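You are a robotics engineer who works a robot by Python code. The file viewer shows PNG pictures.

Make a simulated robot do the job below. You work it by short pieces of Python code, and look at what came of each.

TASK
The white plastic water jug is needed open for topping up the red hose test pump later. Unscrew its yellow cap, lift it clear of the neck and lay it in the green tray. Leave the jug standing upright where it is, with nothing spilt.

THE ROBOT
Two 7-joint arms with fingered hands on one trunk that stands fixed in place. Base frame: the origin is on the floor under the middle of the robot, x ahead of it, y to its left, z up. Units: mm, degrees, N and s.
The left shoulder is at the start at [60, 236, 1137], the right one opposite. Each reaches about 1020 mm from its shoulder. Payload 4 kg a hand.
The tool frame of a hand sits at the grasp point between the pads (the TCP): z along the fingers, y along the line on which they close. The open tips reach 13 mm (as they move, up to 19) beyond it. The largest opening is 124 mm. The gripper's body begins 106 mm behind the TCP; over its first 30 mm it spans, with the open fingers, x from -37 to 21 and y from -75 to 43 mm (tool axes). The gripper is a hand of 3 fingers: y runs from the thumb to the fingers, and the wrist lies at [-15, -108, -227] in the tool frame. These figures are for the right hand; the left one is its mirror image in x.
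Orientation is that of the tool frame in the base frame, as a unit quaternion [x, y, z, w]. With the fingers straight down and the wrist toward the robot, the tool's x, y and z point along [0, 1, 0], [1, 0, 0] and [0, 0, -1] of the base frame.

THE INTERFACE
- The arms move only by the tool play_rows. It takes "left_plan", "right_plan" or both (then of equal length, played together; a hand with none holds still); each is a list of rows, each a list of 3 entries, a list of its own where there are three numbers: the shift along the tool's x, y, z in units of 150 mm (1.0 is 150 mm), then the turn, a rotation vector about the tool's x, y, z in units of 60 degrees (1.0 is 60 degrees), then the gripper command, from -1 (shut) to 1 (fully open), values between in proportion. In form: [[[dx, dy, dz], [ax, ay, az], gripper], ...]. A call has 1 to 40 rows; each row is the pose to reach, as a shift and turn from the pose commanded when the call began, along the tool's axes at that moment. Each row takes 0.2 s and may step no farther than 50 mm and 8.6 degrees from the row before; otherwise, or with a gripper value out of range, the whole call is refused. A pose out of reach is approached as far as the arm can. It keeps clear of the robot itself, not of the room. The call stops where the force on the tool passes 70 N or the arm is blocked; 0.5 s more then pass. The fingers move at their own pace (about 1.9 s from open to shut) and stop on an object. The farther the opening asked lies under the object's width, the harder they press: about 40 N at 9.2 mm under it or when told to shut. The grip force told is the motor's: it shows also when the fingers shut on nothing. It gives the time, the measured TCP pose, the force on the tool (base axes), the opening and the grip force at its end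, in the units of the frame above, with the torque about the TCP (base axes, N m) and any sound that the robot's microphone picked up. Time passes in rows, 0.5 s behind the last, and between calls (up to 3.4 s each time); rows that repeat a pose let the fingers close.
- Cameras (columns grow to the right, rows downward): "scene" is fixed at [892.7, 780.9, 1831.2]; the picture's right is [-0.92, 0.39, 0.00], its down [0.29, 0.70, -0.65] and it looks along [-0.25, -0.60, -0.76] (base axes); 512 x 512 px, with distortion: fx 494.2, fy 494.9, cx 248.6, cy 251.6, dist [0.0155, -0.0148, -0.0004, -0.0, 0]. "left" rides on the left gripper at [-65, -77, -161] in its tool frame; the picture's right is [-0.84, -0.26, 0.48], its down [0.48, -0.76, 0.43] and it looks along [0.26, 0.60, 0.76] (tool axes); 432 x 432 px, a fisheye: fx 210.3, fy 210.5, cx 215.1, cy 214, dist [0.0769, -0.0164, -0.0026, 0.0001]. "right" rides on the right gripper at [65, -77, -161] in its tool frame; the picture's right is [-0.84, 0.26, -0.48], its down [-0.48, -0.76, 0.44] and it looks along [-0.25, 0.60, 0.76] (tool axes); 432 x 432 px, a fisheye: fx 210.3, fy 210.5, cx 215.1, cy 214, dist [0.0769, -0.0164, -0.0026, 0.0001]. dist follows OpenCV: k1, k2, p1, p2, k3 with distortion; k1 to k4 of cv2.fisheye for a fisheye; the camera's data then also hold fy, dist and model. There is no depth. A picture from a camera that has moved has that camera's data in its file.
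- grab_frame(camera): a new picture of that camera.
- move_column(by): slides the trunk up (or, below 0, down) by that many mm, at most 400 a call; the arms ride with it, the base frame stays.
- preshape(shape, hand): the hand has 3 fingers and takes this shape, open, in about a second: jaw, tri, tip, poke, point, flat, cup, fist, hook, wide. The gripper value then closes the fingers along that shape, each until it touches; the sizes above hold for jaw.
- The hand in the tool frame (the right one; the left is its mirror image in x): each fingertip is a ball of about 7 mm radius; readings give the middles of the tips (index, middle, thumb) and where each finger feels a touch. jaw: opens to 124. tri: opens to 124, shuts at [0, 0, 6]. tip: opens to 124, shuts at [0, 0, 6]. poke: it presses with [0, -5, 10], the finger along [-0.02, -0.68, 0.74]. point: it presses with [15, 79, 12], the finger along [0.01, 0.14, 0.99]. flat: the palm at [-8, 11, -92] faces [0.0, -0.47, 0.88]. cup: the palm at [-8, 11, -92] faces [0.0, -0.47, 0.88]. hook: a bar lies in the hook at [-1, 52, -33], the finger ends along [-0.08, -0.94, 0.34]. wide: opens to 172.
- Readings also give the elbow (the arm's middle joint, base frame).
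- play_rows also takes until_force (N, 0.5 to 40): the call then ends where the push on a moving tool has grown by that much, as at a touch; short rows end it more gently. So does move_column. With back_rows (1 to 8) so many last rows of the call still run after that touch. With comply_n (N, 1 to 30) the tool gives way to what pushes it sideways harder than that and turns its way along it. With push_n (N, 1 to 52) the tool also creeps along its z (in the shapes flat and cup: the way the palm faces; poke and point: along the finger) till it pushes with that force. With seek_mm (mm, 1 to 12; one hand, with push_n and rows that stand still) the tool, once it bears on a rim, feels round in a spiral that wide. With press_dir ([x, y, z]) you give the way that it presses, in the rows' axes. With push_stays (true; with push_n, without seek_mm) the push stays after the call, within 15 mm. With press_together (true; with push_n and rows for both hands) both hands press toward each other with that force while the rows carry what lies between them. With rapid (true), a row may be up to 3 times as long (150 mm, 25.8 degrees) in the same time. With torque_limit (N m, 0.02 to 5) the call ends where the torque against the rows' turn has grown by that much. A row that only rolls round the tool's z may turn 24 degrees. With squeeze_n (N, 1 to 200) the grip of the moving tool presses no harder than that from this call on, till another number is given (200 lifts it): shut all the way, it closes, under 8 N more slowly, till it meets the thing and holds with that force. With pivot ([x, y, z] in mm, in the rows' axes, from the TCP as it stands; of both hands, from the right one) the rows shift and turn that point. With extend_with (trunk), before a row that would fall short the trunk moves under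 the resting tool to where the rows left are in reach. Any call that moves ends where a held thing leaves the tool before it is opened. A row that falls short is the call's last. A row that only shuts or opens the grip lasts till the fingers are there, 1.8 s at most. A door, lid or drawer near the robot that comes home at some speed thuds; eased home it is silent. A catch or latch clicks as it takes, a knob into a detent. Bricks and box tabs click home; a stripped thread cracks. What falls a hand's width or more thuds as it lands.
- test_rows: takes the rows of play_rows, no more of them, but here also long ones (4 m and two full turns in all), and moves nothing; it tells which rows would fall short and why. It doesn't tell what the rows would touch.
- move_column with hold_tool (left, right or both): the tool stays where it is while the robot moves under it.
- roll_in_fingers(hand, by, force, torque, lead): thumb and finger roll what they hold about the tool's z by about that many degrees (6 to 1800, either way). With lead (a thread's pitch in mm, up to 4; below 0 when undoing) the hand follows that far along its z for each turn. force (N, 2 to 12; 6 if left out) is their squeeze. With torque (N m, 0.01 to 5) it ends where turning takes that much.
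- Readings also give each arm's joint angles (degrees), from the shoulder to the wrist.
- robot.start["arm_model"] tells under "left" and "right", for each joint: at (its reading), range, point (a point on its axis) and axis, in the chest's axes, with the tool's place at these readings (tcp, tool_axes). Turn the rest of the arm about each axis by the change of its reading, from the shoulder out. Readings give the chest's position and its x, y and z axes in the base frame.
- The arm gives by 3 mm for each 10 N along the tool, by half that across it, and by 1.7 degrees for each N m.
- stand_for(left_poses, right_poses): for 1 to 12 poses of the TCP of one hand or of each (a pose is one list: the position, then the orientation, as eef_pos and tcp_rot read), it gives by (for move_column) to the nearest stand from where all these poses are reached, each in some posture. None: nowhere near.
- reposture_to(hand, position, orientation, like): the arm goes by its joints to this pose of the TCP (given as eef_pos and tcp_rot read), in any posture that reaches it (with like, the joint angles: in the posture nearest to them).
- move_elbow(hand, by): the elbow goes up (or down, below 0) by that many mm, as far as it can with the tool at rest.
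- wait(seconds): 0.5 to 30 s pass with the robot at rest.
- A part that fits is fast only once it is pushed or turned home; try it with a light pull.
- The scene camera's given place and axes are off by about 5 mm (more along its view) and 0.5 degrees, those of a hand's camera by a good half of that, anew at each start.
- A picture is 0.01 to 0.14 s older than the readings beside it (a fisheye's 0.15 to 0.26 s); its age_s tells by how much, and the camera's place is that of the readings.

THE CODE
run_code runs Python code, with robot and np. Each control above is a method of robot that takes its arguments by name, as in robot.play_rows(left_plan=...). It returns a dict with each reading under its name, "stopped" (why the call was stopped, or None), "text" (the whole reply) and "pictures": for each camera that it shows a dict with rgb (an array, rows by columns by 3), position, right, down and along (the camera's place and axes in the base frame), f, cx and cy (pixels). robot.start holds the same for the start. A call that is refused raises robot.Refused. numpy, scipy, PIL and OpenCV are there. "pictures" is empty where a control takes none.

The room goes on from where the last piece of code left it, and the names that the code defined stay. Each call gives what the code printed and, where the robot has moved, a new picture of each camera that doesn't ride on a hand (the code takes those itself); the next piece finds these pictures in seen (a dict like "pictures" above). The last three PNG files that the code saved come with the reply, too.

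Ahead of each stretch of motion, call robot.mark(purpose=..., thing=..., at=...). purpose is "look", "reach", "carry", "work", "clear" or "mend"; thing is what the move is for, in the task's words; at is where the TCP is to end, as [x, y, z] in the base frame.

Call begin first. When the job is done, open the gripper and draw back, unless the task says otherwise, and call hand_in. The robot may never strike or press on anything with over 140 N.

Request:
begin()

```text
The code runs in /workdir/runs/start0.
clock: 0.0
left_eef_pos: [458.8, 487.4, 1268.9]
left_tcp_rot: [0.707, 0.708, -0.002, 0.0]
left_contact_force: [-0.7, -0.8, -0.3]
left_moment: [0.0, -0.02, 0.0]
left_grip_width: 123.6
left_finger_force: 0.1
left_shape: jaw
left_fingertips: [[-7.5, 69.3, 4.9], [9.0, 68.8, 5.7], [0.4, -69.7, 2.5]]
left_joint angles: [12.6, -13.9, -8.4, 104.6, -5.3, 47.8, -26.2]
left_elbow: [2.3, 364.9, 1512.0]
right_eef_pos: [572.9, 31.7, 1280.8]
right_tcp_rot: [0.707, 0.708, -0.001, 0.001]
right_contact_force: [0.2, -0.3, -0.4]
right_moment: [0.0, 0.01, -0.01]
right_grip_width: 123.7
right_finger_force: 0.0
right_shape: jaw
right_fingertips: [[7.8, 68.7, 4.2], [-9.1, 68.6, 5.8], [-0.6, -68.6, 2.6]]
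right_joint angles: [-42.7, 21.4, -1.1, 89.1, -44.3, 59.1, 55.1]
right_elbow: [192.4, -242.0, 1513.3]
trunk travel left (down, up): [-500.0, 90.0]
chest position: [2.4, 2.3, 1137.3]
chest axes: [[1.0, 0.0, -0.0011], [0.0, 1.0, -0.0009], [0.0011, 0.0009, 1.0]]
at 0 s; pictures: scene
```

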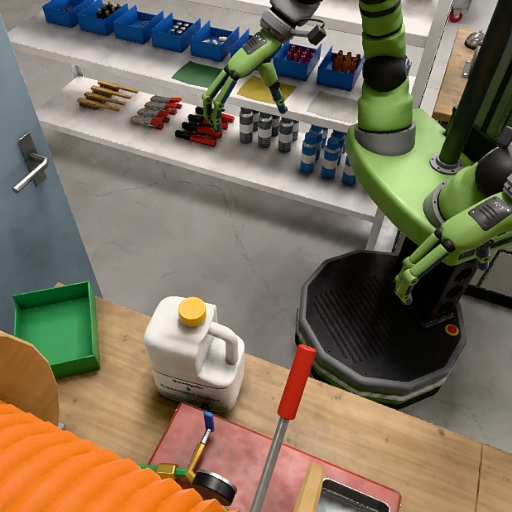

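```python
import numpy as np, cv2, json
from PIL import Image
print(robot.start.keys())
print(robot.start['text'] if 'text' in robot.start else '')
print(json.dumps(robot.start['arm_model'],default=str))
P={}
for c in ['scene','left','right']:
    r=robot.grab_frame(camera=c)
    p=r['pictures'][c]
    P[c]=p
    print(c,{k:v for k,v in p.items() if k!='rgb'})
    im=Image.fromarray(p['rgb']); im=im.resize((im.width*2,im.height*2),Image.LANCZOS); im.save(f'{c}0.png')
```

```text
dict_keys(['stopped', 'text', 'clock', 'left_eef_pos', 'left_tcp_rot', 'left_contact_force', 'left_moment', 'left_grip_width', 'left_finger_force', 'left_shape', 'left_fingertips', 'left_joint angles', 'left_elbow', 'right_eef_pos', 'right_tcp_rot', 'right_contact_force', 'right_moment', 'right_grip_width', 'right_finger_force', 'right_shape', 'right_fingertips', 'right_joint angles', 'right_elbow', 'trunk travel left (down, up)', 'chest position', 'chest axes', 'pictures', 'arm_model'])
clock: 0.0
left_eef_pos: [458.8, 487.4, 1268.9]
left_tcp_rot: [0.707, 0.708, -0.002, 0.0]
left_contact_force: [-0.7, -0.8, -0.3]
left_moment: [0.0, -0.02, 0.0]
left_grip_width: 123.6
left_finger_force: 0.1
left_shape: jaw
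left_fingertips: [[-7.5, 69.3, 4.9], [9.0, 68.8, 5.7], [0.4, -69.7, 2.5]]
left_joint angles: [12.6, -13.9, -8.4, 104.6, -5.3, 47.8, -26.2]
left_elbow: [2.3, 364.9, 1512.0]
right_eef_pos: [572.9, 31.7, 1280.8]
right_tcp_rot: [0.707, 0.708, -0.001, 0.001]
right_contact_force: [0.2, -0.3, -0.4]
right_moment: [0.0, 0.01, -0.01]
right_grip_width: 123.7
right_finger_force: 0.0
right_shape: jaw
right_fingertips: [[7.8, 68.7, 4.2], [-9.1, 68.6, 5.8], [-0.6, -68.6, 2.6]]
right_joint angles: [-42.7, 21.4, -1.1, 89.1, -44.3, 59.1, 55.1]
right_elbow: [192.4, -242.0, 1513.3]
trunk travel left (down, up): [-500.0, 90.0]
chest position: [2.4, 2.3, 1137.3]
chest axes: [[1.0, 0.0, -0.0011], [0.0, 1.0, -0.0009], [0.0011, 0.0009, 1.0]]
{"left": {"at": [12.59, -13.87, -8.43, 104.6, -5.35, 47.85, -26.2], "range": [[-129.0, 129.0], [-84.0, 118.0], [-147.0, 147.0], [2.0, 147.0], [-164.0, 164.0], [-115.0, 115.0], [-172.0, 172.0]], "point": [[58.9, 175.7, -161.1], [58.7, 234.5, 0.6], [30.7, 268.3, 111.5], [0.8, 363.2, 374.3], [112.0, 417.0, 394.7], [348.2, 499.7, 360.8], [390.4, 499.7, 305.0]], "axis": [[-0.0011, 0.342, 0.9397], [-0.2175, 0.9171, -0.3341], [0.2351, -0.283, -0.9299], [-0.354, 0.8661, -0.353], [-0.9353, -0.3275, 0.1343], [-0.3524, 0.8975, -0.2652], [-0.6027, -0.0008, 0.798]], "slides": [false, false, false, false, false, false, false], "tcp": [456.0, 484.8, 134.2], "tool_axes": [[-0.0001, 1.0, 0.001], [1.0, 0.0, 0.0011], [0.0011, 0.001, -1.0]]}, "right": {"at": [-42.72, 21.37, -1.11, 89.08, -44.33, 59.07, 55.09], "range": [[-129.0, 129.0], [-84.0, 118.0], [-147.0, 147.0], [2.0, 147.0], [-164.0, 164.0], [-115.0, 115.0], [-172.0, 172.0]], "point": [[58.9, -177.5, -161.5], [58.7, -236.6, 0.1], [90.5, -247.1, 114.6], [192.1, -244.0, 376.7], [285.5, -164.2, 400.9], [462.7, 13.5, 372.2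], [504.9, 13.5, 316.4]], "axis": [[0.0011, 0.3438, -0.9391], [-0.6787, 0.6899, 0.2518], [0.2666, -0.088, 0.9598], [-0.6654, 0.7037, 0.2493], [0.7015, 0.7035, -0.1136], [-0.6544, 0.5728, -0.4937], [0.6027, 0.0008, -0.798]], "slides": [false, false, false, false, false, false, false], "tcp": [570.5, 28.8, 145.7], "tool_axes": [[0.0, 1.0, 0.0009], [1.0, 0.0, 0.0011], [0.0011, 0.0009, -1.0]]}}
scene {'position': array([ 892.7,  780.9, 1831.2]), 'right': array([-0.9221,  0.3869,  0.    ]), 'down': array([ 0.294 ,  0.7006, -0.6502]), 'along': array([-0.2516, -0.5996, -0.7598]), 'f': 494.2, 'cx': 248.6, 'cy': 251.6, 'fy': 494.9, 'dist': array([ 0.0155, -0.0148, -0.0004, -0.    ,  0.    ]), 'model': 'radial', 'age_s': 0.103}
left {'position': array([ 381.4,  421.9, 1430.5]), 'right': array([-0.2569, -0.8385, -0.4804]), 'down': array([-0.7607,  0.4821, -0.4347]), 'along': array([ 0.5961,  0.2538, -0.7617]), 'f': 210.3, 'cx': 215.1, 'cy': 214.0, 'fy': 210.5, 'dist': array([ 0.0769, -0.0164, -0.0026,  0.0001]), 'model': 'fisheye', 'age_s': 0.249}
right {'position': array([ 496.5,   94.9, 1441.4]), 'right': array([ 0.2576, -0.8375,  0.4818]), 'down': array([-0.7615, -0.483 , -0.4324]), 'along': array([ 0.5948, -0.2555, -0.7622]), 'f': 210.3, 'cx': 215.1, 'cy': 214.0, 'fy': 210.5, 'dist': array([ 0.0769, -0.0164, -0.0026,  0.0001]), 'model': 'fisheye', 'age_s': 0.19}
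at 0 s; pictures: scene0.png, left0.png, right0.png
```

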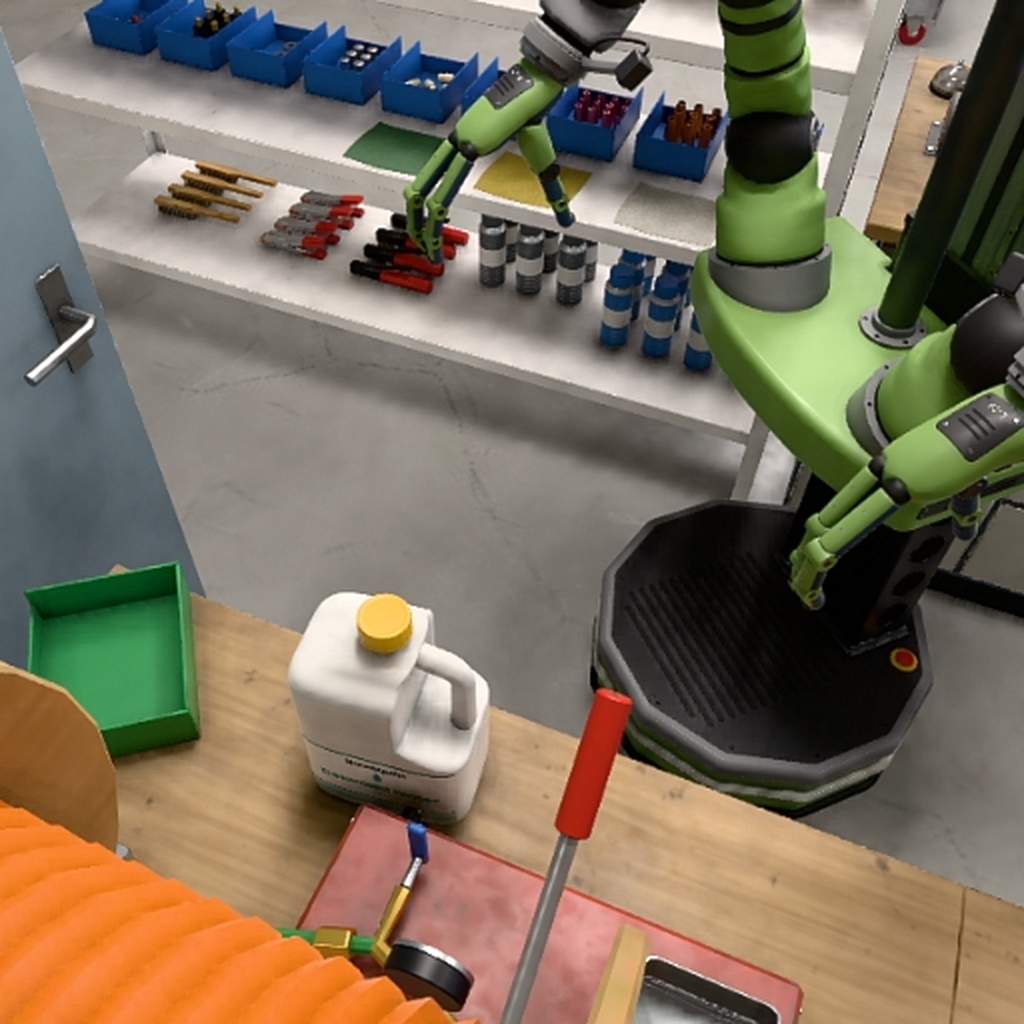

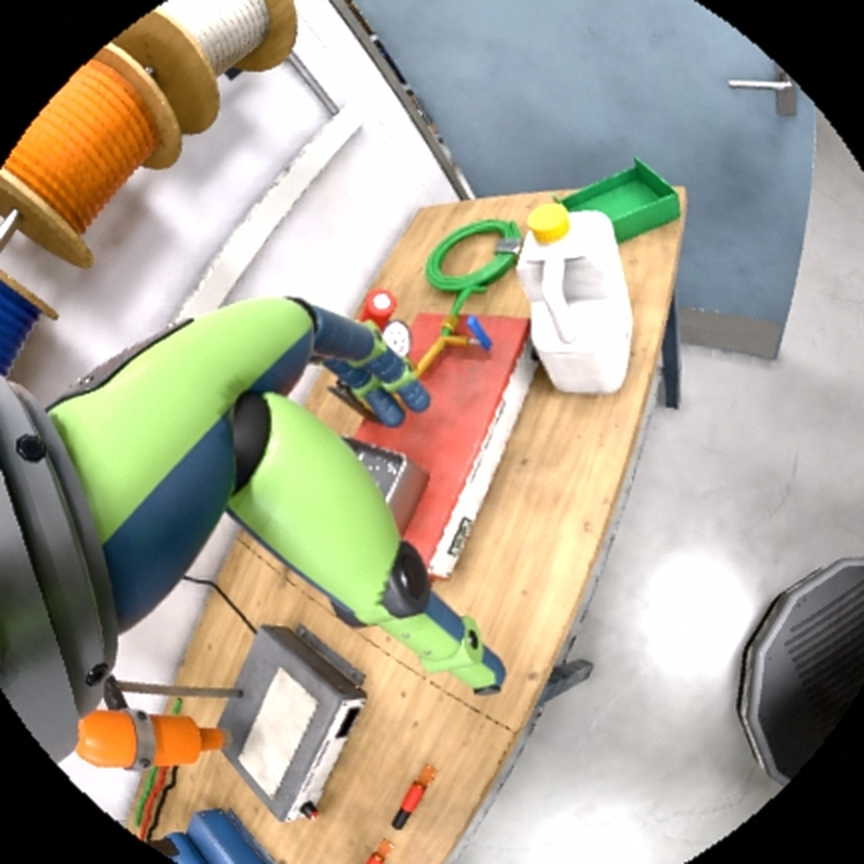

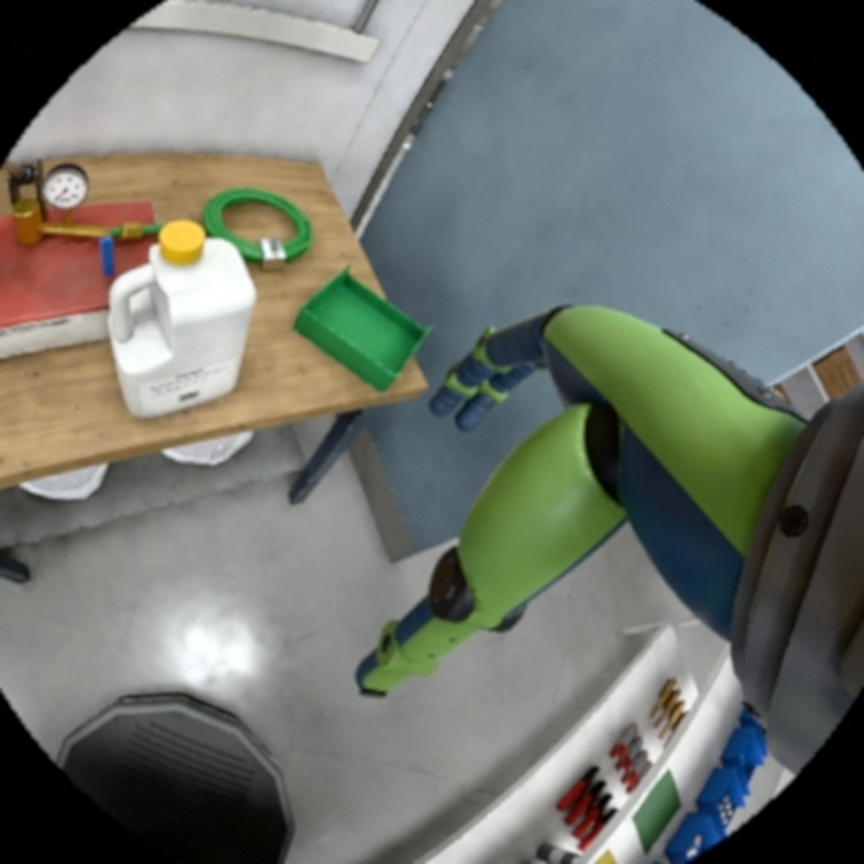

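```python
from scipy.spatial.transform import Rotation as Rot
def Kof(p): return np.array([[p['f'],0,p['cx']],[0,p['fy'],p['cy']],[0,0,1.]])
def Rc(p): return np.stack([p['right'],p['down'],p['along']],1)
def ray(p,u,v):
    pt=np.array([[[u,v]]],float)
    if p['model']=='fisheye':
        x=(u-p['cx'])/p['f']; y=(v-p['cy'])/p['fy']; td=np.hypot(x,y); k=p['dist']; t=td
        for _ in range(30):
            f=t*(1+k[0]*t**2+k[1]*t**4+k[2]*t**6+k[3]*t**8)-td
            df=1+3*k[0]*t**2+5*k[1]*t**4+7*k[2]*t**6+9*k[3]*t**8
            t-=f/df
        d=np.array([np.sin(t)*x/td,np.sin(t)*y/td,np.cos(t)])
    else:
        n=cv2.undistortPoints(pt,Kof(p),np.array(p['dist'],float))[0,0]; d=np.array([n[0],n[1],1.])
    d=Rc(p)@d
    return np.array(p['position'],float),d/np.linalg.norm(d)
def proj(p,X):
    X=np.atleast_2d(np.array(X,float)); c=(X-p['position'])@Rc(p)
    if p['model']=='fisheye':
        r=np.hypot(c[:,0],c[:,1]); t=np.arctan2(r,c[:,2]); k=p['dist']
        td=t*(1+k[0]*t**2+k[1]*t**4+k[2]*t**6+k[3]*t**8)
        return np.stack([p['cx']+p['f']*td*c[:,0]/r,p['cy']+p['fy']*td*c[:,1]/r],1)
    return cv2.projectPoints(c,np.zeros(3),np.zeros(3),Kof(p),np.array(p['dist'],float))[0][:,0]
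def tri(obs):
    A=np.zeros((3,3));b=np.zeros(3);rs=[]
    for p,u,v in obs:
        o,d=ray(p,u,v);M=np.eye(3)-np.outer(d,d);A+=M;b+=M@o;rs.append((o,M))
    X=np.linalg.solve(A,b)
    return X.round(1),[round(float(np.linalg.norm(M@(X-o))),1) for o,M in rs]
def onz(p,u,v,z):
    o,d=ray(p,u,v);return (o+d*(z-o[2])/d[2]).round(1)
def crop(p,box,s,name,pts=None,grid=10):
    from PIL import ImageDraw
    x0,y0,x1,y1=box
    im=Image.fromarray(p['rgb']).crop(box).resize(((x1-x0)*s,(y1-y0)*s),Image.BICUBIC)
    d=ImageDraw.Draw(im)
    if grid:
        for x in range((x0//grid+1)*grid,x1,grid):
            X=(x-x0+.5)*s; d.line([X,0,X,8],fill=(255,0,255)); d.text((X+2,8),str(x),fill=(255,0,255))
        for y in range((y0//grid+1)*grid,y1,grid):
            Y=(y-y0+.5)*s; d.line([0,Y,8,Y],fill=(255,0,255)); d.text((10,Y-5),str(y),fill=(255,0,255))
    if pts is not None:
        for u,v in proj(p,pts):
            X=(u-x0+.5)*s;Y=(v-y0+.5)*s; d.ellipse([X-1.5,Y-1.5,X+1.5,Y+1.5],fill=(255,0,0))
    im.save(name)
crop(P['scene'],(130,280,270,430),7,'a.png')
crop(P['left'],(230,70,350,210),7,'b.png')
crop(P['right'],(40,95,150,220),8,'c.png')
print(tri([(P['scene'],192,309),(P['left'],274,108.5),(P['right'],90.5,118)]))
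```

```text
(array([ 796.8,  305.8, 1129.6]), [2.6, 4.2, 3.3])
at 0 s; pictures: a.png, b.png, c.png
```

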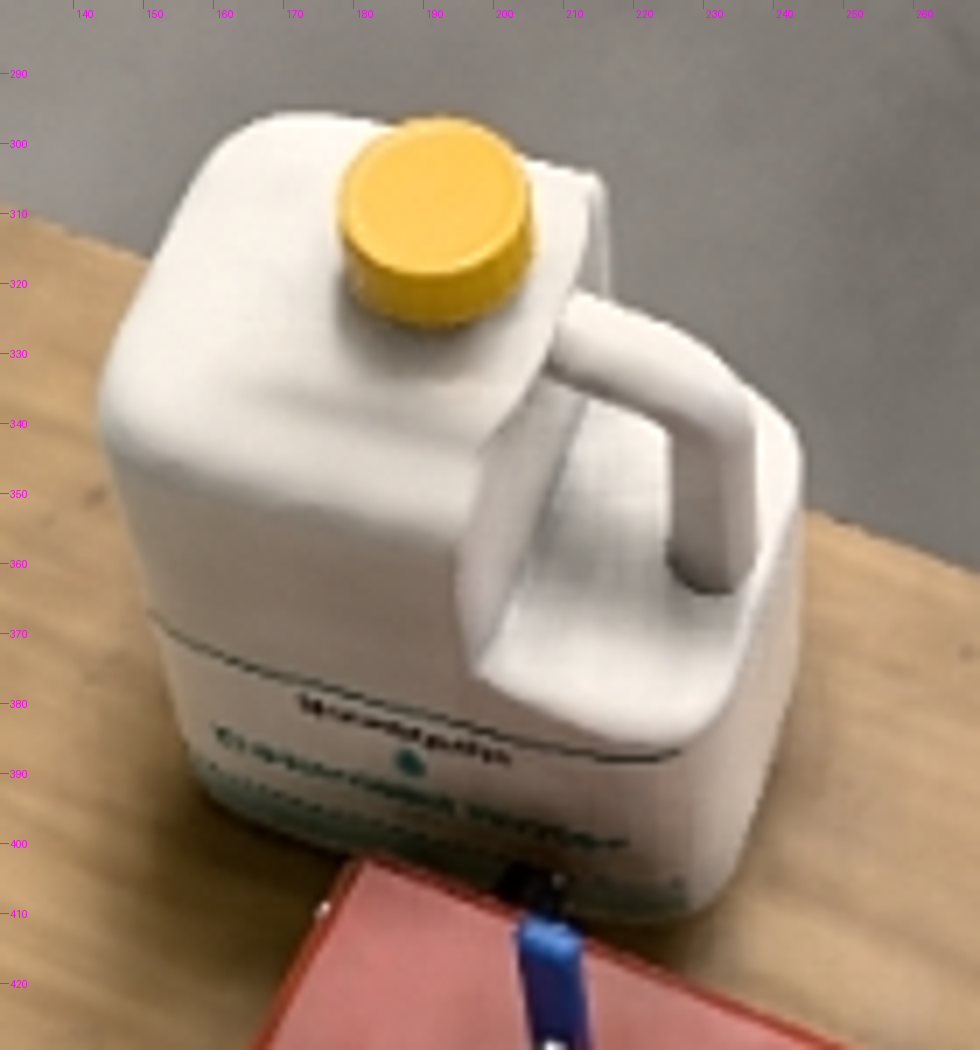

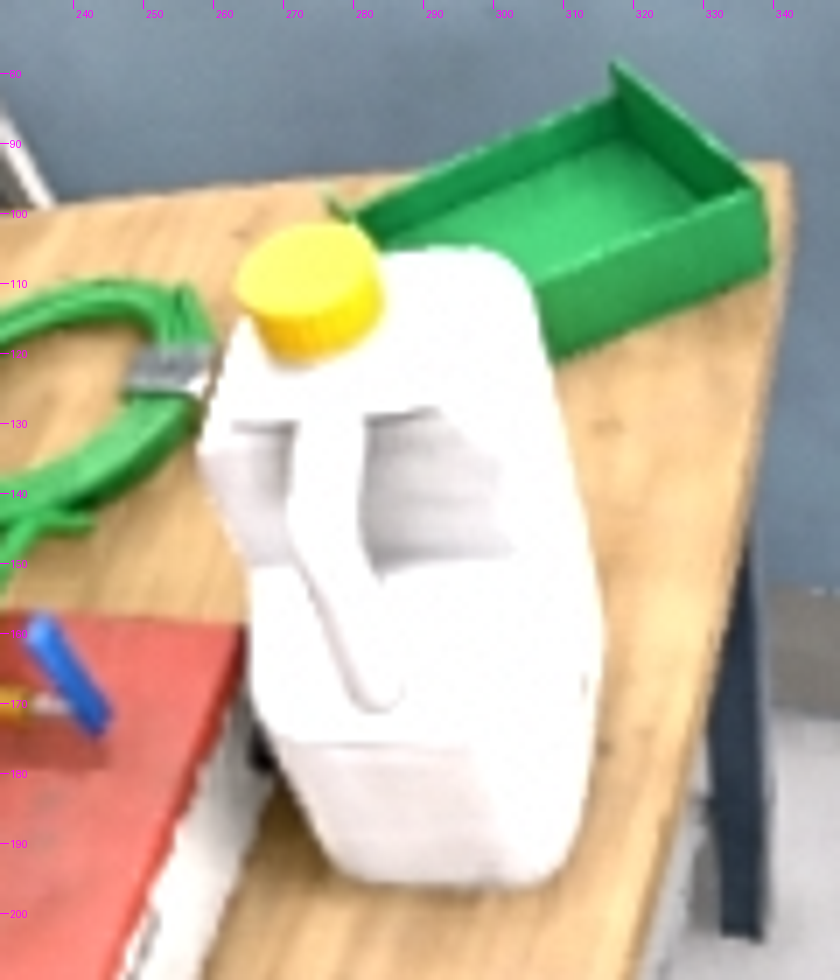

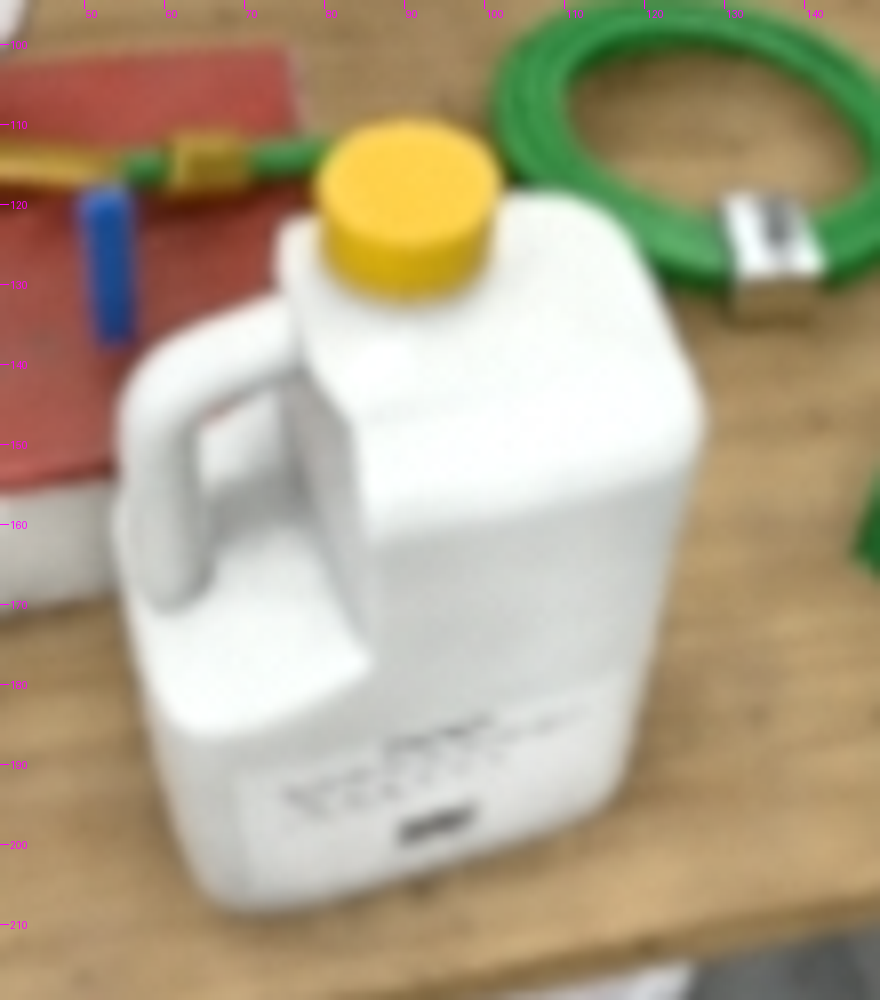

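```python
S,L,R=P['scene'],P['left'],P['right']
print('cap',tri([(S,191.5,307.5),(L,272.8,108),(R,90.5,117.5)]))
print('handle base',tri([(S,231,360),(L,283,167.5),(R,61,166.5)]))
print('handle root',tri([(S,209.5,327),(L,276.5,131),(R,76,136)]))
print('handle knee',tri([(S,231.5,337),(L,275.5,146),(R,59,145)]))
print('notch -y',tri([(L,303,148.5),(R,86,177)]))
print('notch +y',tri([(L,265,150),(S,197.5,376)]))
print('blue',tri([(L,235,159.5),(S,208,413),(R,52.5,119.5)]))
print('pump corner',tri([(L,264,159),(S,181.5,402)]))
crop(S,(0,270,120,390),8,'a.png')
crop(R,(135,120,225,210),10,'b.png')
crop(L,(150,120,260,230),8,'c.png')
```

```text
cap (array([ 797. ,  306.2, 1132.1]), [1.8, 3.2, 3.9])
handle base (array([745.7, 350.2, 988.4]), [2.8, 3.8, 5.0])
handle root (array([ 774.3,  324.7, 1084.5]), [2.1, 3.5, 4.0])
handle knee (array([ 743.7,  348. , 1069.6]), [2.9, 5.7, 4.9])
notch -y (array([ 746.1,  276.7, 1009.2]), [6.0, 6.0])
notch +y (array([ 819.8,  364.3, 1007.6]), [2.8, 2.8])
blue (array([ 824.2,  449.2, 1030.2]), [2.3, 2.4, 4.4])
pump corner (array([858. , 372. , 940.8]), [0.2, 0.2])
at 0 s; pictures: a.png, b.png, c.png
```

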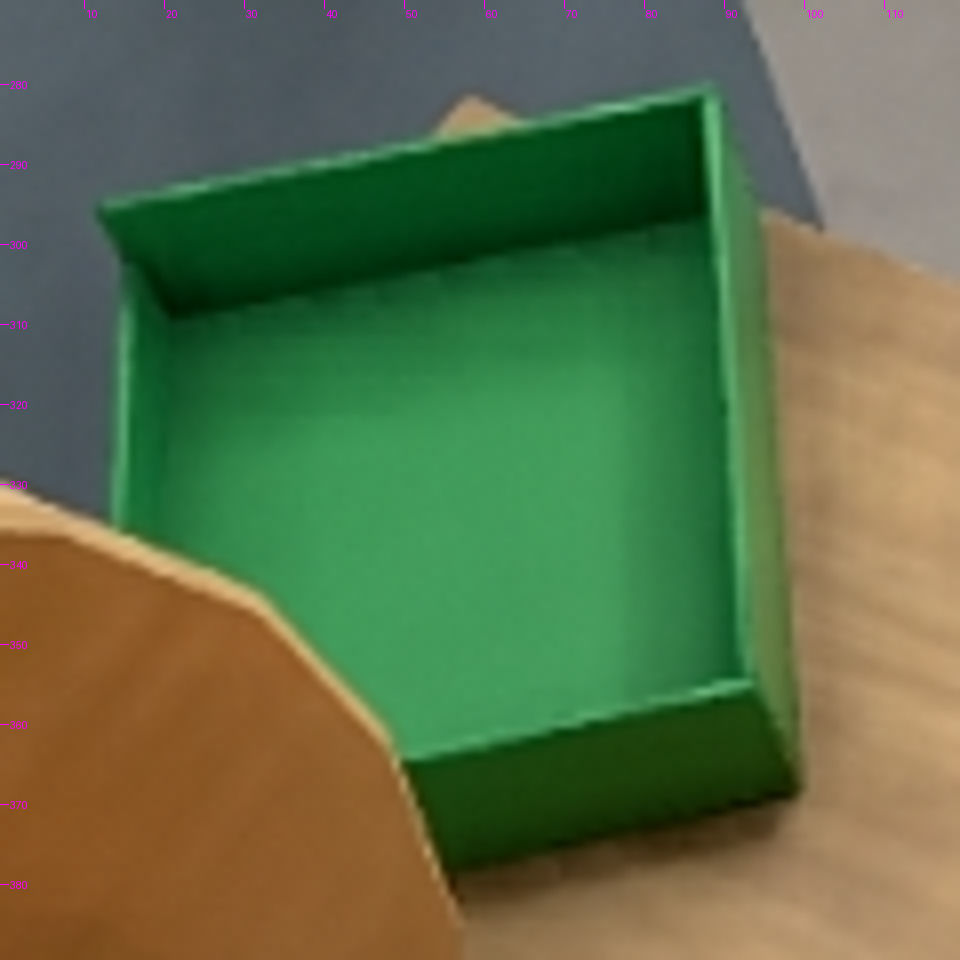

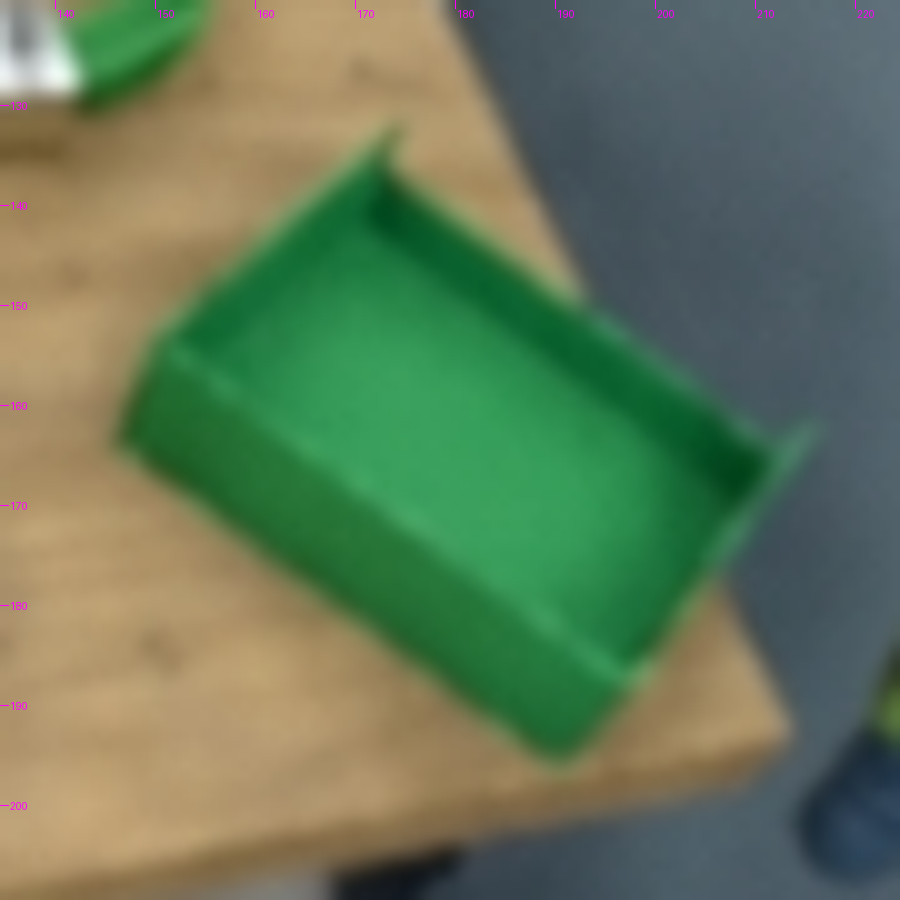

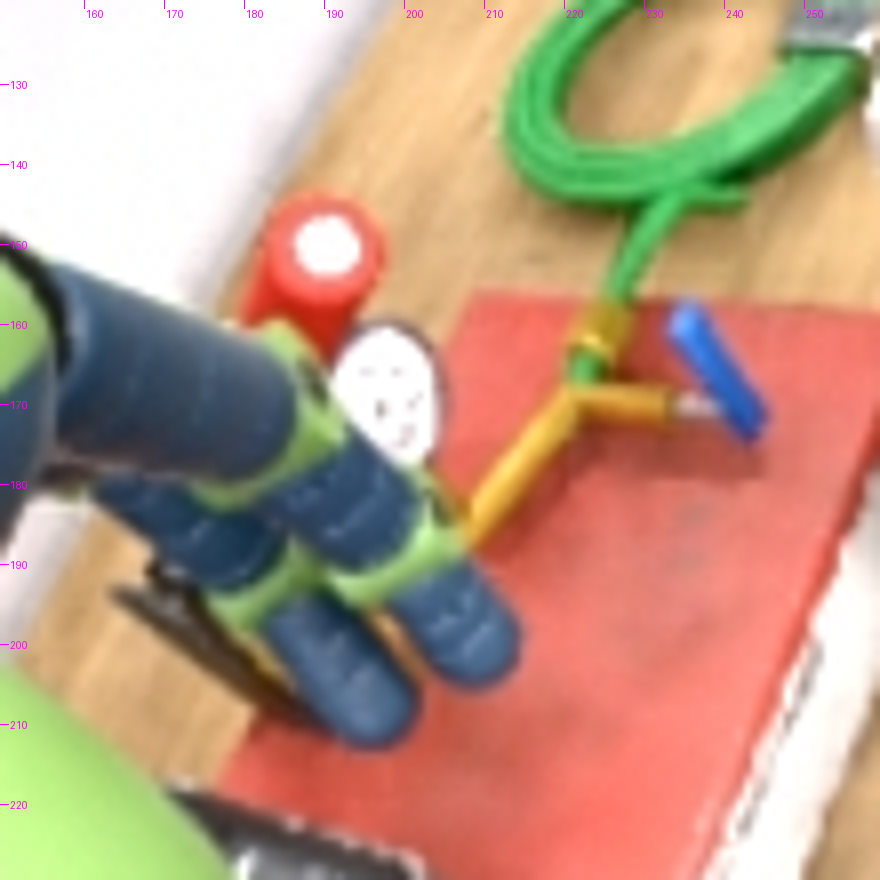

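```python
print('tray near-right top',tri([(S,88,281),(L,337.5,96.5),(R,197,187)]))
print('tray far-right top',tri([(S,12,295),(L,317,78.5),(R,216,162)]))
print('tray near-left top',tri([(S,93.5,355),(R,151.5,153.5)]))
print('tray near-left bot',tri([(S,99.5,368.5),(R,146.5,164)]))
print('tray near-right bot',tri([(L,339.5,107.5),(R,190.5,196)]))
print('tray far-left top',tri([(L,276,96.5),(R,174.5,132)]))
print('tray far-right inner bot',tri([(S,21.5,309),(L,319,88.5),(R,208,170)]))
print('bench corner',tri([(S,58.5,281.5),(L,342,93),(R,213.5,192.5)]))
print('lever end',tri([(S,307,348),(L,190,150)]))
for z in (850,860,870):
    print(z,onz(S,245,353,z),onz(S,500,447,z),onz(R,0,240,z), onz(L,258,364,z))
crop(S,(230,330,420,512),5,'a.png')
crop(R,(0,60,110,190),8,'b.png')
crop(L,(150,180,280,320),7,'c.png')
```

```text
tray near-right top (array([963.6,   7.6, 925.2]), [3.3, 2.8, 4.9])
tray far-right top (array([1127.9,  -19. ,  923.7]), [3.6, 2.4, 5.3])
tray near-left top (array([992. , 197.3, 919.5]), [1.6, 1.6])
tray near-left bot (array([991.8, 199. , 862.2]), [3.1, 3.1])
tray near-right bot (array([944.4,  13.6, 888.4]), [1.9, 1.9])
tray far-left top (array([1131.7,  178.9,  936.9]), [2.5, 2.5])
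tray far-right inner bot (array([1123.6,  -14.2,  873.5]), [4.5, 5.0, 8.3])
bench corner (array([1034.7,  -68.3,  868. ]), [3.0, 3.6, 5.3])
lever end (array([ 687.2,  496. , 1229.5]), [1.4, 1.4])
850 [689.8 276.6 850. ] [309.9 657.5 850. ] [528.  434.3 850. ] [333.6 635.5 850. ]
860 [691.9 281.8 860. ] [315.8 658.8 860. ] [527.5 428.5 860. ] [334.5 631.8 860. ]
870 [693.9 286.9 870. ] [321.8 660.  870. ] [527.  422.8 870. ] [335.3 628.1 870. ]
at 0 s; pictures: a.png, b.png, c.png
```

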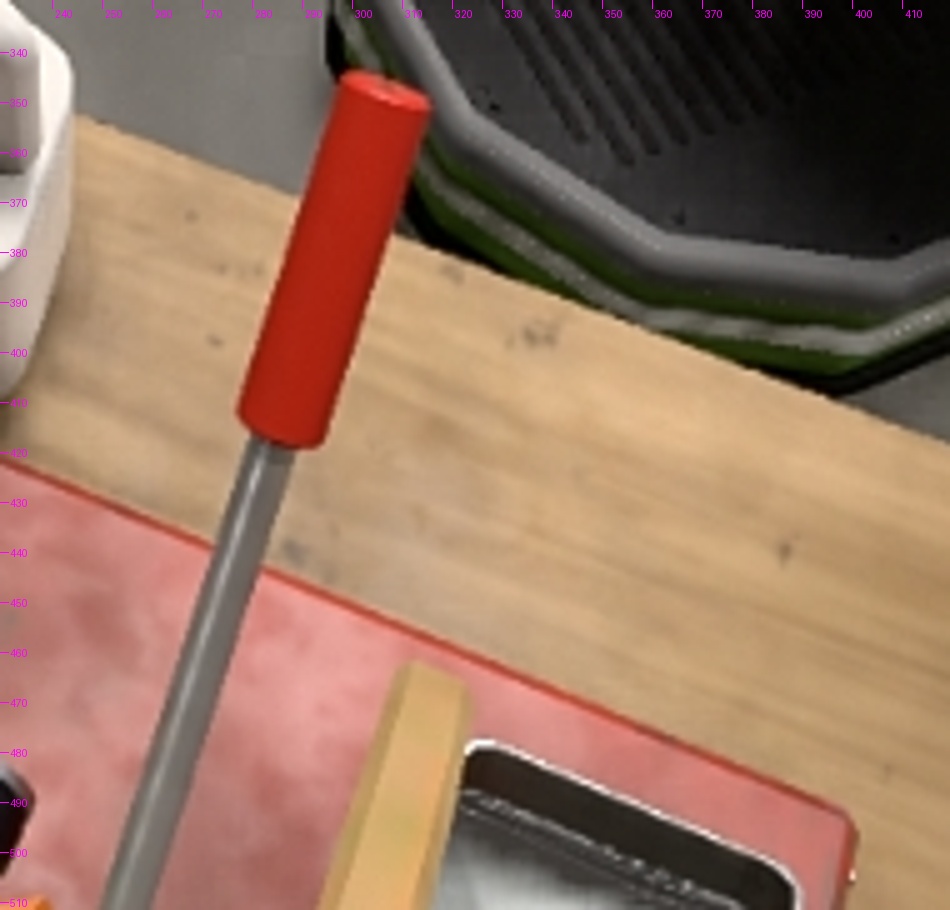

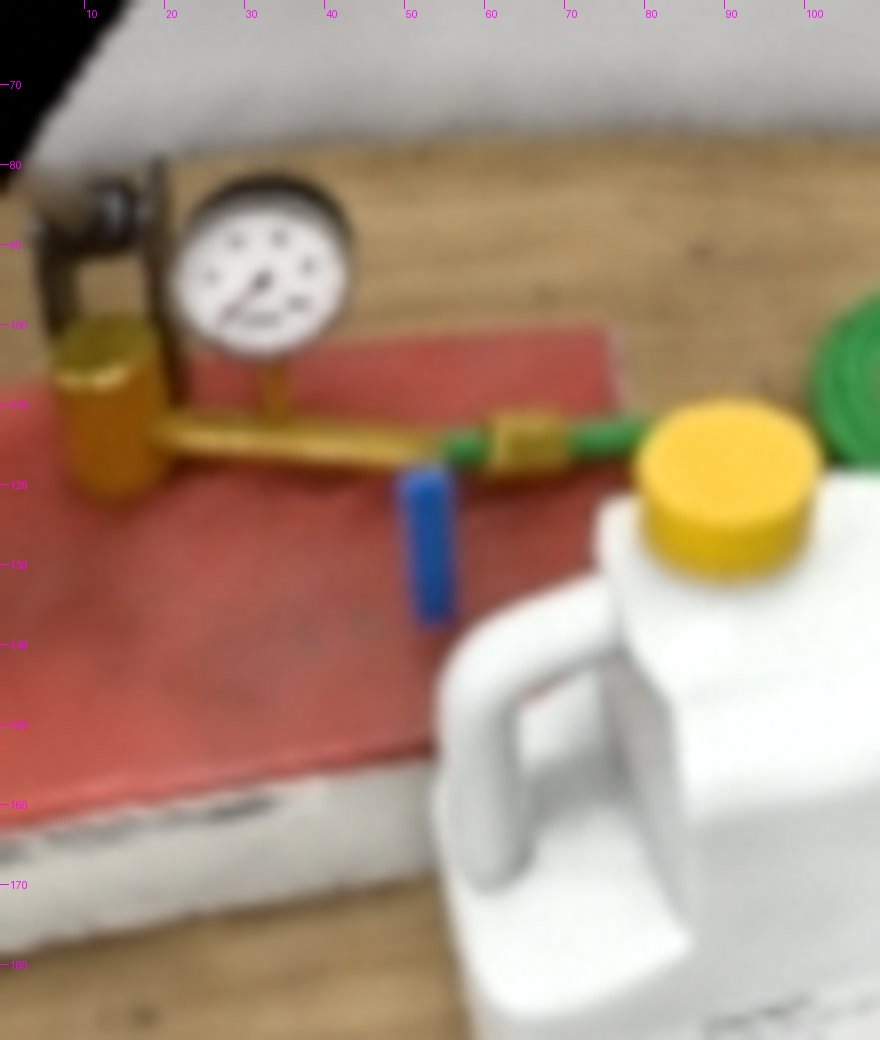

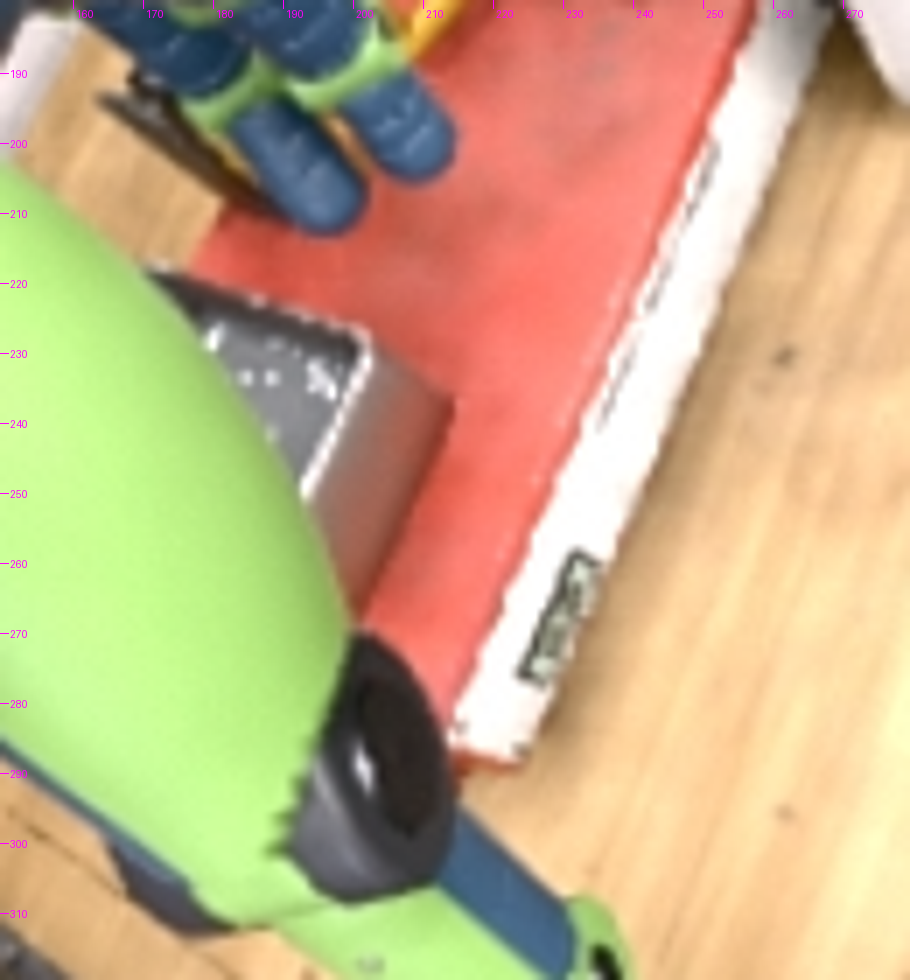

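```python
AM=robot.start['arm_model']
def fk(hand,q,chest=(2.4,2.3,1137.3),full=False):
    m=AM[hand];Rm=np.eye(3);t=np.zeros(3);pts=[]
    for i in range(7):
        a=np.array(m['axis'][i]);a=a/np.linalg.norm(a);p=np.array(m['point'][i])
        pts.append(Rm@p+t+chest)
        Ri=Rot.from_rotvec(a*np.radians(q[i]-m['at'][i])).as_matrix()
        t=t+Rm@(p-Ri@p);Rm=Rm@Ri
    pos=Rm@np.array(m['tcp'])+t+chest
    Rt=Rm@np.array(m['tool_axes']).T
    return (pos,Rt,np.array(pts)) if full else (pos,Rt)
for h in('left','right'):
    print(fk(h,AM[h]['at'])[0])
    q=list(AM[h]['at'])
    for j4 in (2,5,10,15,20,30):
        q[3]=j4;_,_,pts=fk(h,q,full=True);print(j4,np.linalg.norm(pts[5]-pts[1]).round(1),end='; ')
    print()
def Rdown(az,tx=0,ty=0):
    # az: azimuth of tool y ; tx: tilt of fingers toward tool y ; ty: tilt about tool y
    R0=np.array([[0,1,0],[1,0,0],[0,0,-1.]]).T
    return Rot.from_euler('z',az,degrees=True).as_matrix()@R0@Rot.from_euler('x',-tx,degrees=True).as_matrix()@Rot.from_euler('y',ty,degrees=True).as_matrix()
def pose(p,Rm): return [float(x) for x in p]+[float(x) for x in Rot.from_matrix(Rm).as_quat()]
for az in (-120,-100,-80,-60,0,60,80,100,120):
    r=robot.stand_for(left_poses=[pose([797,306,1125],Rdown(az))])
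    print('L cap',az,r['text'])
r=robot.stand_for(right_poses=[pose([797,306,1125],Rdown(36))]);print('R cap',r['text'])
for tx in (0,15,25,30,35,40,50):
    for D in (960,980,1000):
        a=np.radians(-8.5)
        r=robot.stand_for(left_poses=[pose([60+D*np.cos(a),236+D*np.sin(a),910],Rdown(-8.5,tx))])
        print('L tray',tx,D,r['text'])
```

```text
[ 458.4  487.1 1271.5]
2 770.2; 5 771.6; 10 772.9; 15 772.6; 20 770.9; 30 763.1; 
[ 572.9   31.1 1283. ]
2 770.4; 5 771.9; 10 773.1; 15 772.8; 20 771.1; 30 763.3; 
L cap -120 by: None
L cap -100 by: None
L cap -80 by: None
L cap -60 by: None
L cap 0 by: 0.0
L cap 60 by: 0.0
L cap 80 by: None
L cap 100 by: None
L cap 120 by: None
R cap by: None
L tray 0 960 by: None
L tray 0 980 by: None
L tray 0 1000 by: None
L tray 15 960 by: None
L tray 15 980 by: None
L tray 15 1000 by: None
L tray 25 960 by: None
L tray 25 980 by: None
L tray 25 1000 by: None
L tray 30 960 by: None
L tray 30 980 by: None
L tray 30 1000 by: None
L tray 35 960 by: None
L tray 35 980 by: None
L tray 35 1000 by: None
L tray 40 960 by: -100.0
L tray 40 980 by: None
L tray 40 1000 by: None
L tray 50 960 by: -100.0
L tray 50 980 by: None
L tray 50 1000 by: None
at 0 s; pictures: scene
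```

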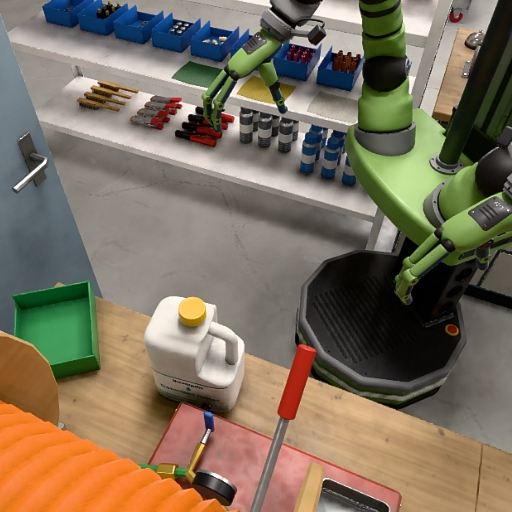

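```python
st=robot.start
def cur(r,h): return np.array(r[h+'_eef_pos'],float),Rot.from_quat(r[h+'_tcp_rot']).as_matrix()
def row(p0,R0,p,Rm,g):
    return [[float(x) for x in R0.T@(np.array(p,float)-p0)/150],[float(x) for x in np.degrees(Rot.from_matrix(R0.T@Rm).as_rotvec())/60],float(g)]
pl,Rl=cur(st,'left');pr,Rr=cur(st,'right')
a=np.radians(-8.5)
for tx,D in ((30,960),(30,975),(40,980),(50,1000)):
    r=robot.test_rows(left_plan=[row(pl,Rl,[60+D*np.cos(a),236+D*np.sin(a),1100],Rdown(-8.5,tx),1),row(pl,Rl,[60+D*np.cos(a),236+D*np.sin(a),1000],Rdown(-8.5,tx),1)])
    print(tx,D,r['text'])
print(r.keys())
for az in (-90,-75,-60,-45,60,75,90):
    r=robot.test_rows(left_plan=[row(pl,Rl,[797,306,1125],Rdown(0),1),row(pl,Rl,[797,306,1125],Rdown(az),1)])
    print(az,r['text'])
```

```text
30 960 every row is in reach
left fingertips at the last pose, as now bent (base frame): [[1069.0, 75.0, 1032.0], [1071.0, 92.0, 1032.0], [950.0, 102.0, 965.0]]
30 975 every row is in reach
left fingertips at the last pose, as now bent (base frame): [[1083.0, 73.0, 1032.0], [1086.0, 90.0, 1032.0], [965.0, 99.0, 965.0]]
40 980 every row is in reach
left fingertips at the last pose, as now bent (base frame): [[1082.0, 73.0, 1042.0], [1085.0, 90.0, 1042.0], [977.0, 98.0, 955.0]]
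50 1000 every row is in reach
left fingertips at the last pose, as now bent (base frame): [[1094.0, 71.0, 1051.0], [1097.0, 88.0, 1051.0], [1006.0, 93.0, 947.0]]
dict_keys(['stopped', 'text', 'every row is in reach', 'left fingertips at the last pose, as now bent (base frame)', 'pictures'])
-90 left hand would fall short: row 2 (row 2: the arm is stretched; short by 2.0 mm and 15.0 degrees; no clear posture reaches the last pose from here; it does with the tool turned by [21.0, -21.0, 0.0] degrees about the base axes; with extend_with the robot looks for a place from which the rows are in reach)
left fingertips at the last pose, as now bent (base frame): [[788.0, 236.0, 1121.0], [805.0, 236.0, 1121.0], [796.0, 374.0, 1125.0]]
-75 every row is in reach
left fingertips at the last pose, as now bent (base frame): [[806.0, 236.0, 1121.0], [822.0, 240.0, 1121.0], [778.0, 371.0, 1125.0]]
-60 every row is in reach
left fingertips at the last pose, as now bent (base frame): [[823.0, 241.0, 1121.0], [838.0, 249.0, 1121.0], [761.0, 364.0, 1124.0]]
-45 every row is in reach
left fingertips at the last pose, as now bent (base frame): [[839.0, 250.0, 1121.0], [851.0, 262.0, 1121.0], [747.0, 353.0, 1124.0]]
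60 every row is in reach
left fingertips at the last pose, as now bent (base frame): [[837.0, 360.0, 1122.0], [823.0, 369.0, 1122.0], [761.0, 245.0, 1124.0]]
75 every row is in reach
left fingertips at the last pose, as now bent (base frame): [[821.0, 369.0, 1122.0], [805.0, 373.0, 1122.0], [778.0, 238.0, 1124.0]]
90 every row is in reach
left fingertips at the last pose, as now bent (base frame): [[804.0, 374.0, 1122.0], [787.0, 374.0, 1122.0], [796.0, 236.0, 1124.0]]
at 0 s; pictures: scene
```

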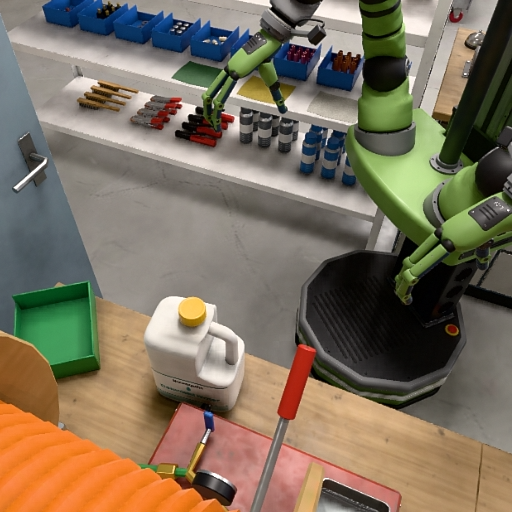

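```python
def tips(r,h):
    p,Rm=cur(r,h);return np.array(r[h+'_fingertips'])@Rm.T+p
print(proj(S,tips(st,'right')),proj(S,tips(st,'left')))
crop(S,(190,20,330,140),7,'a.png',tips(st,'right'))
crop(S,(385,190,512,320),7,'b.png',tips(st,'left'))
crop(L,(150,140,280,360),4,'c.png',tips(st,'left'))
```

```text
[[219.16878595 127.5539122 ]
 [216.11691198 123.3181739 ]
 [283.38753942 108.14029064]] [[403.25722876 287.44303739]
 [410.20586853 296.4513624 ]
 [486.34836064 260.79818897]]
at 0 s; pictures: a.png, b.png, c.png
```

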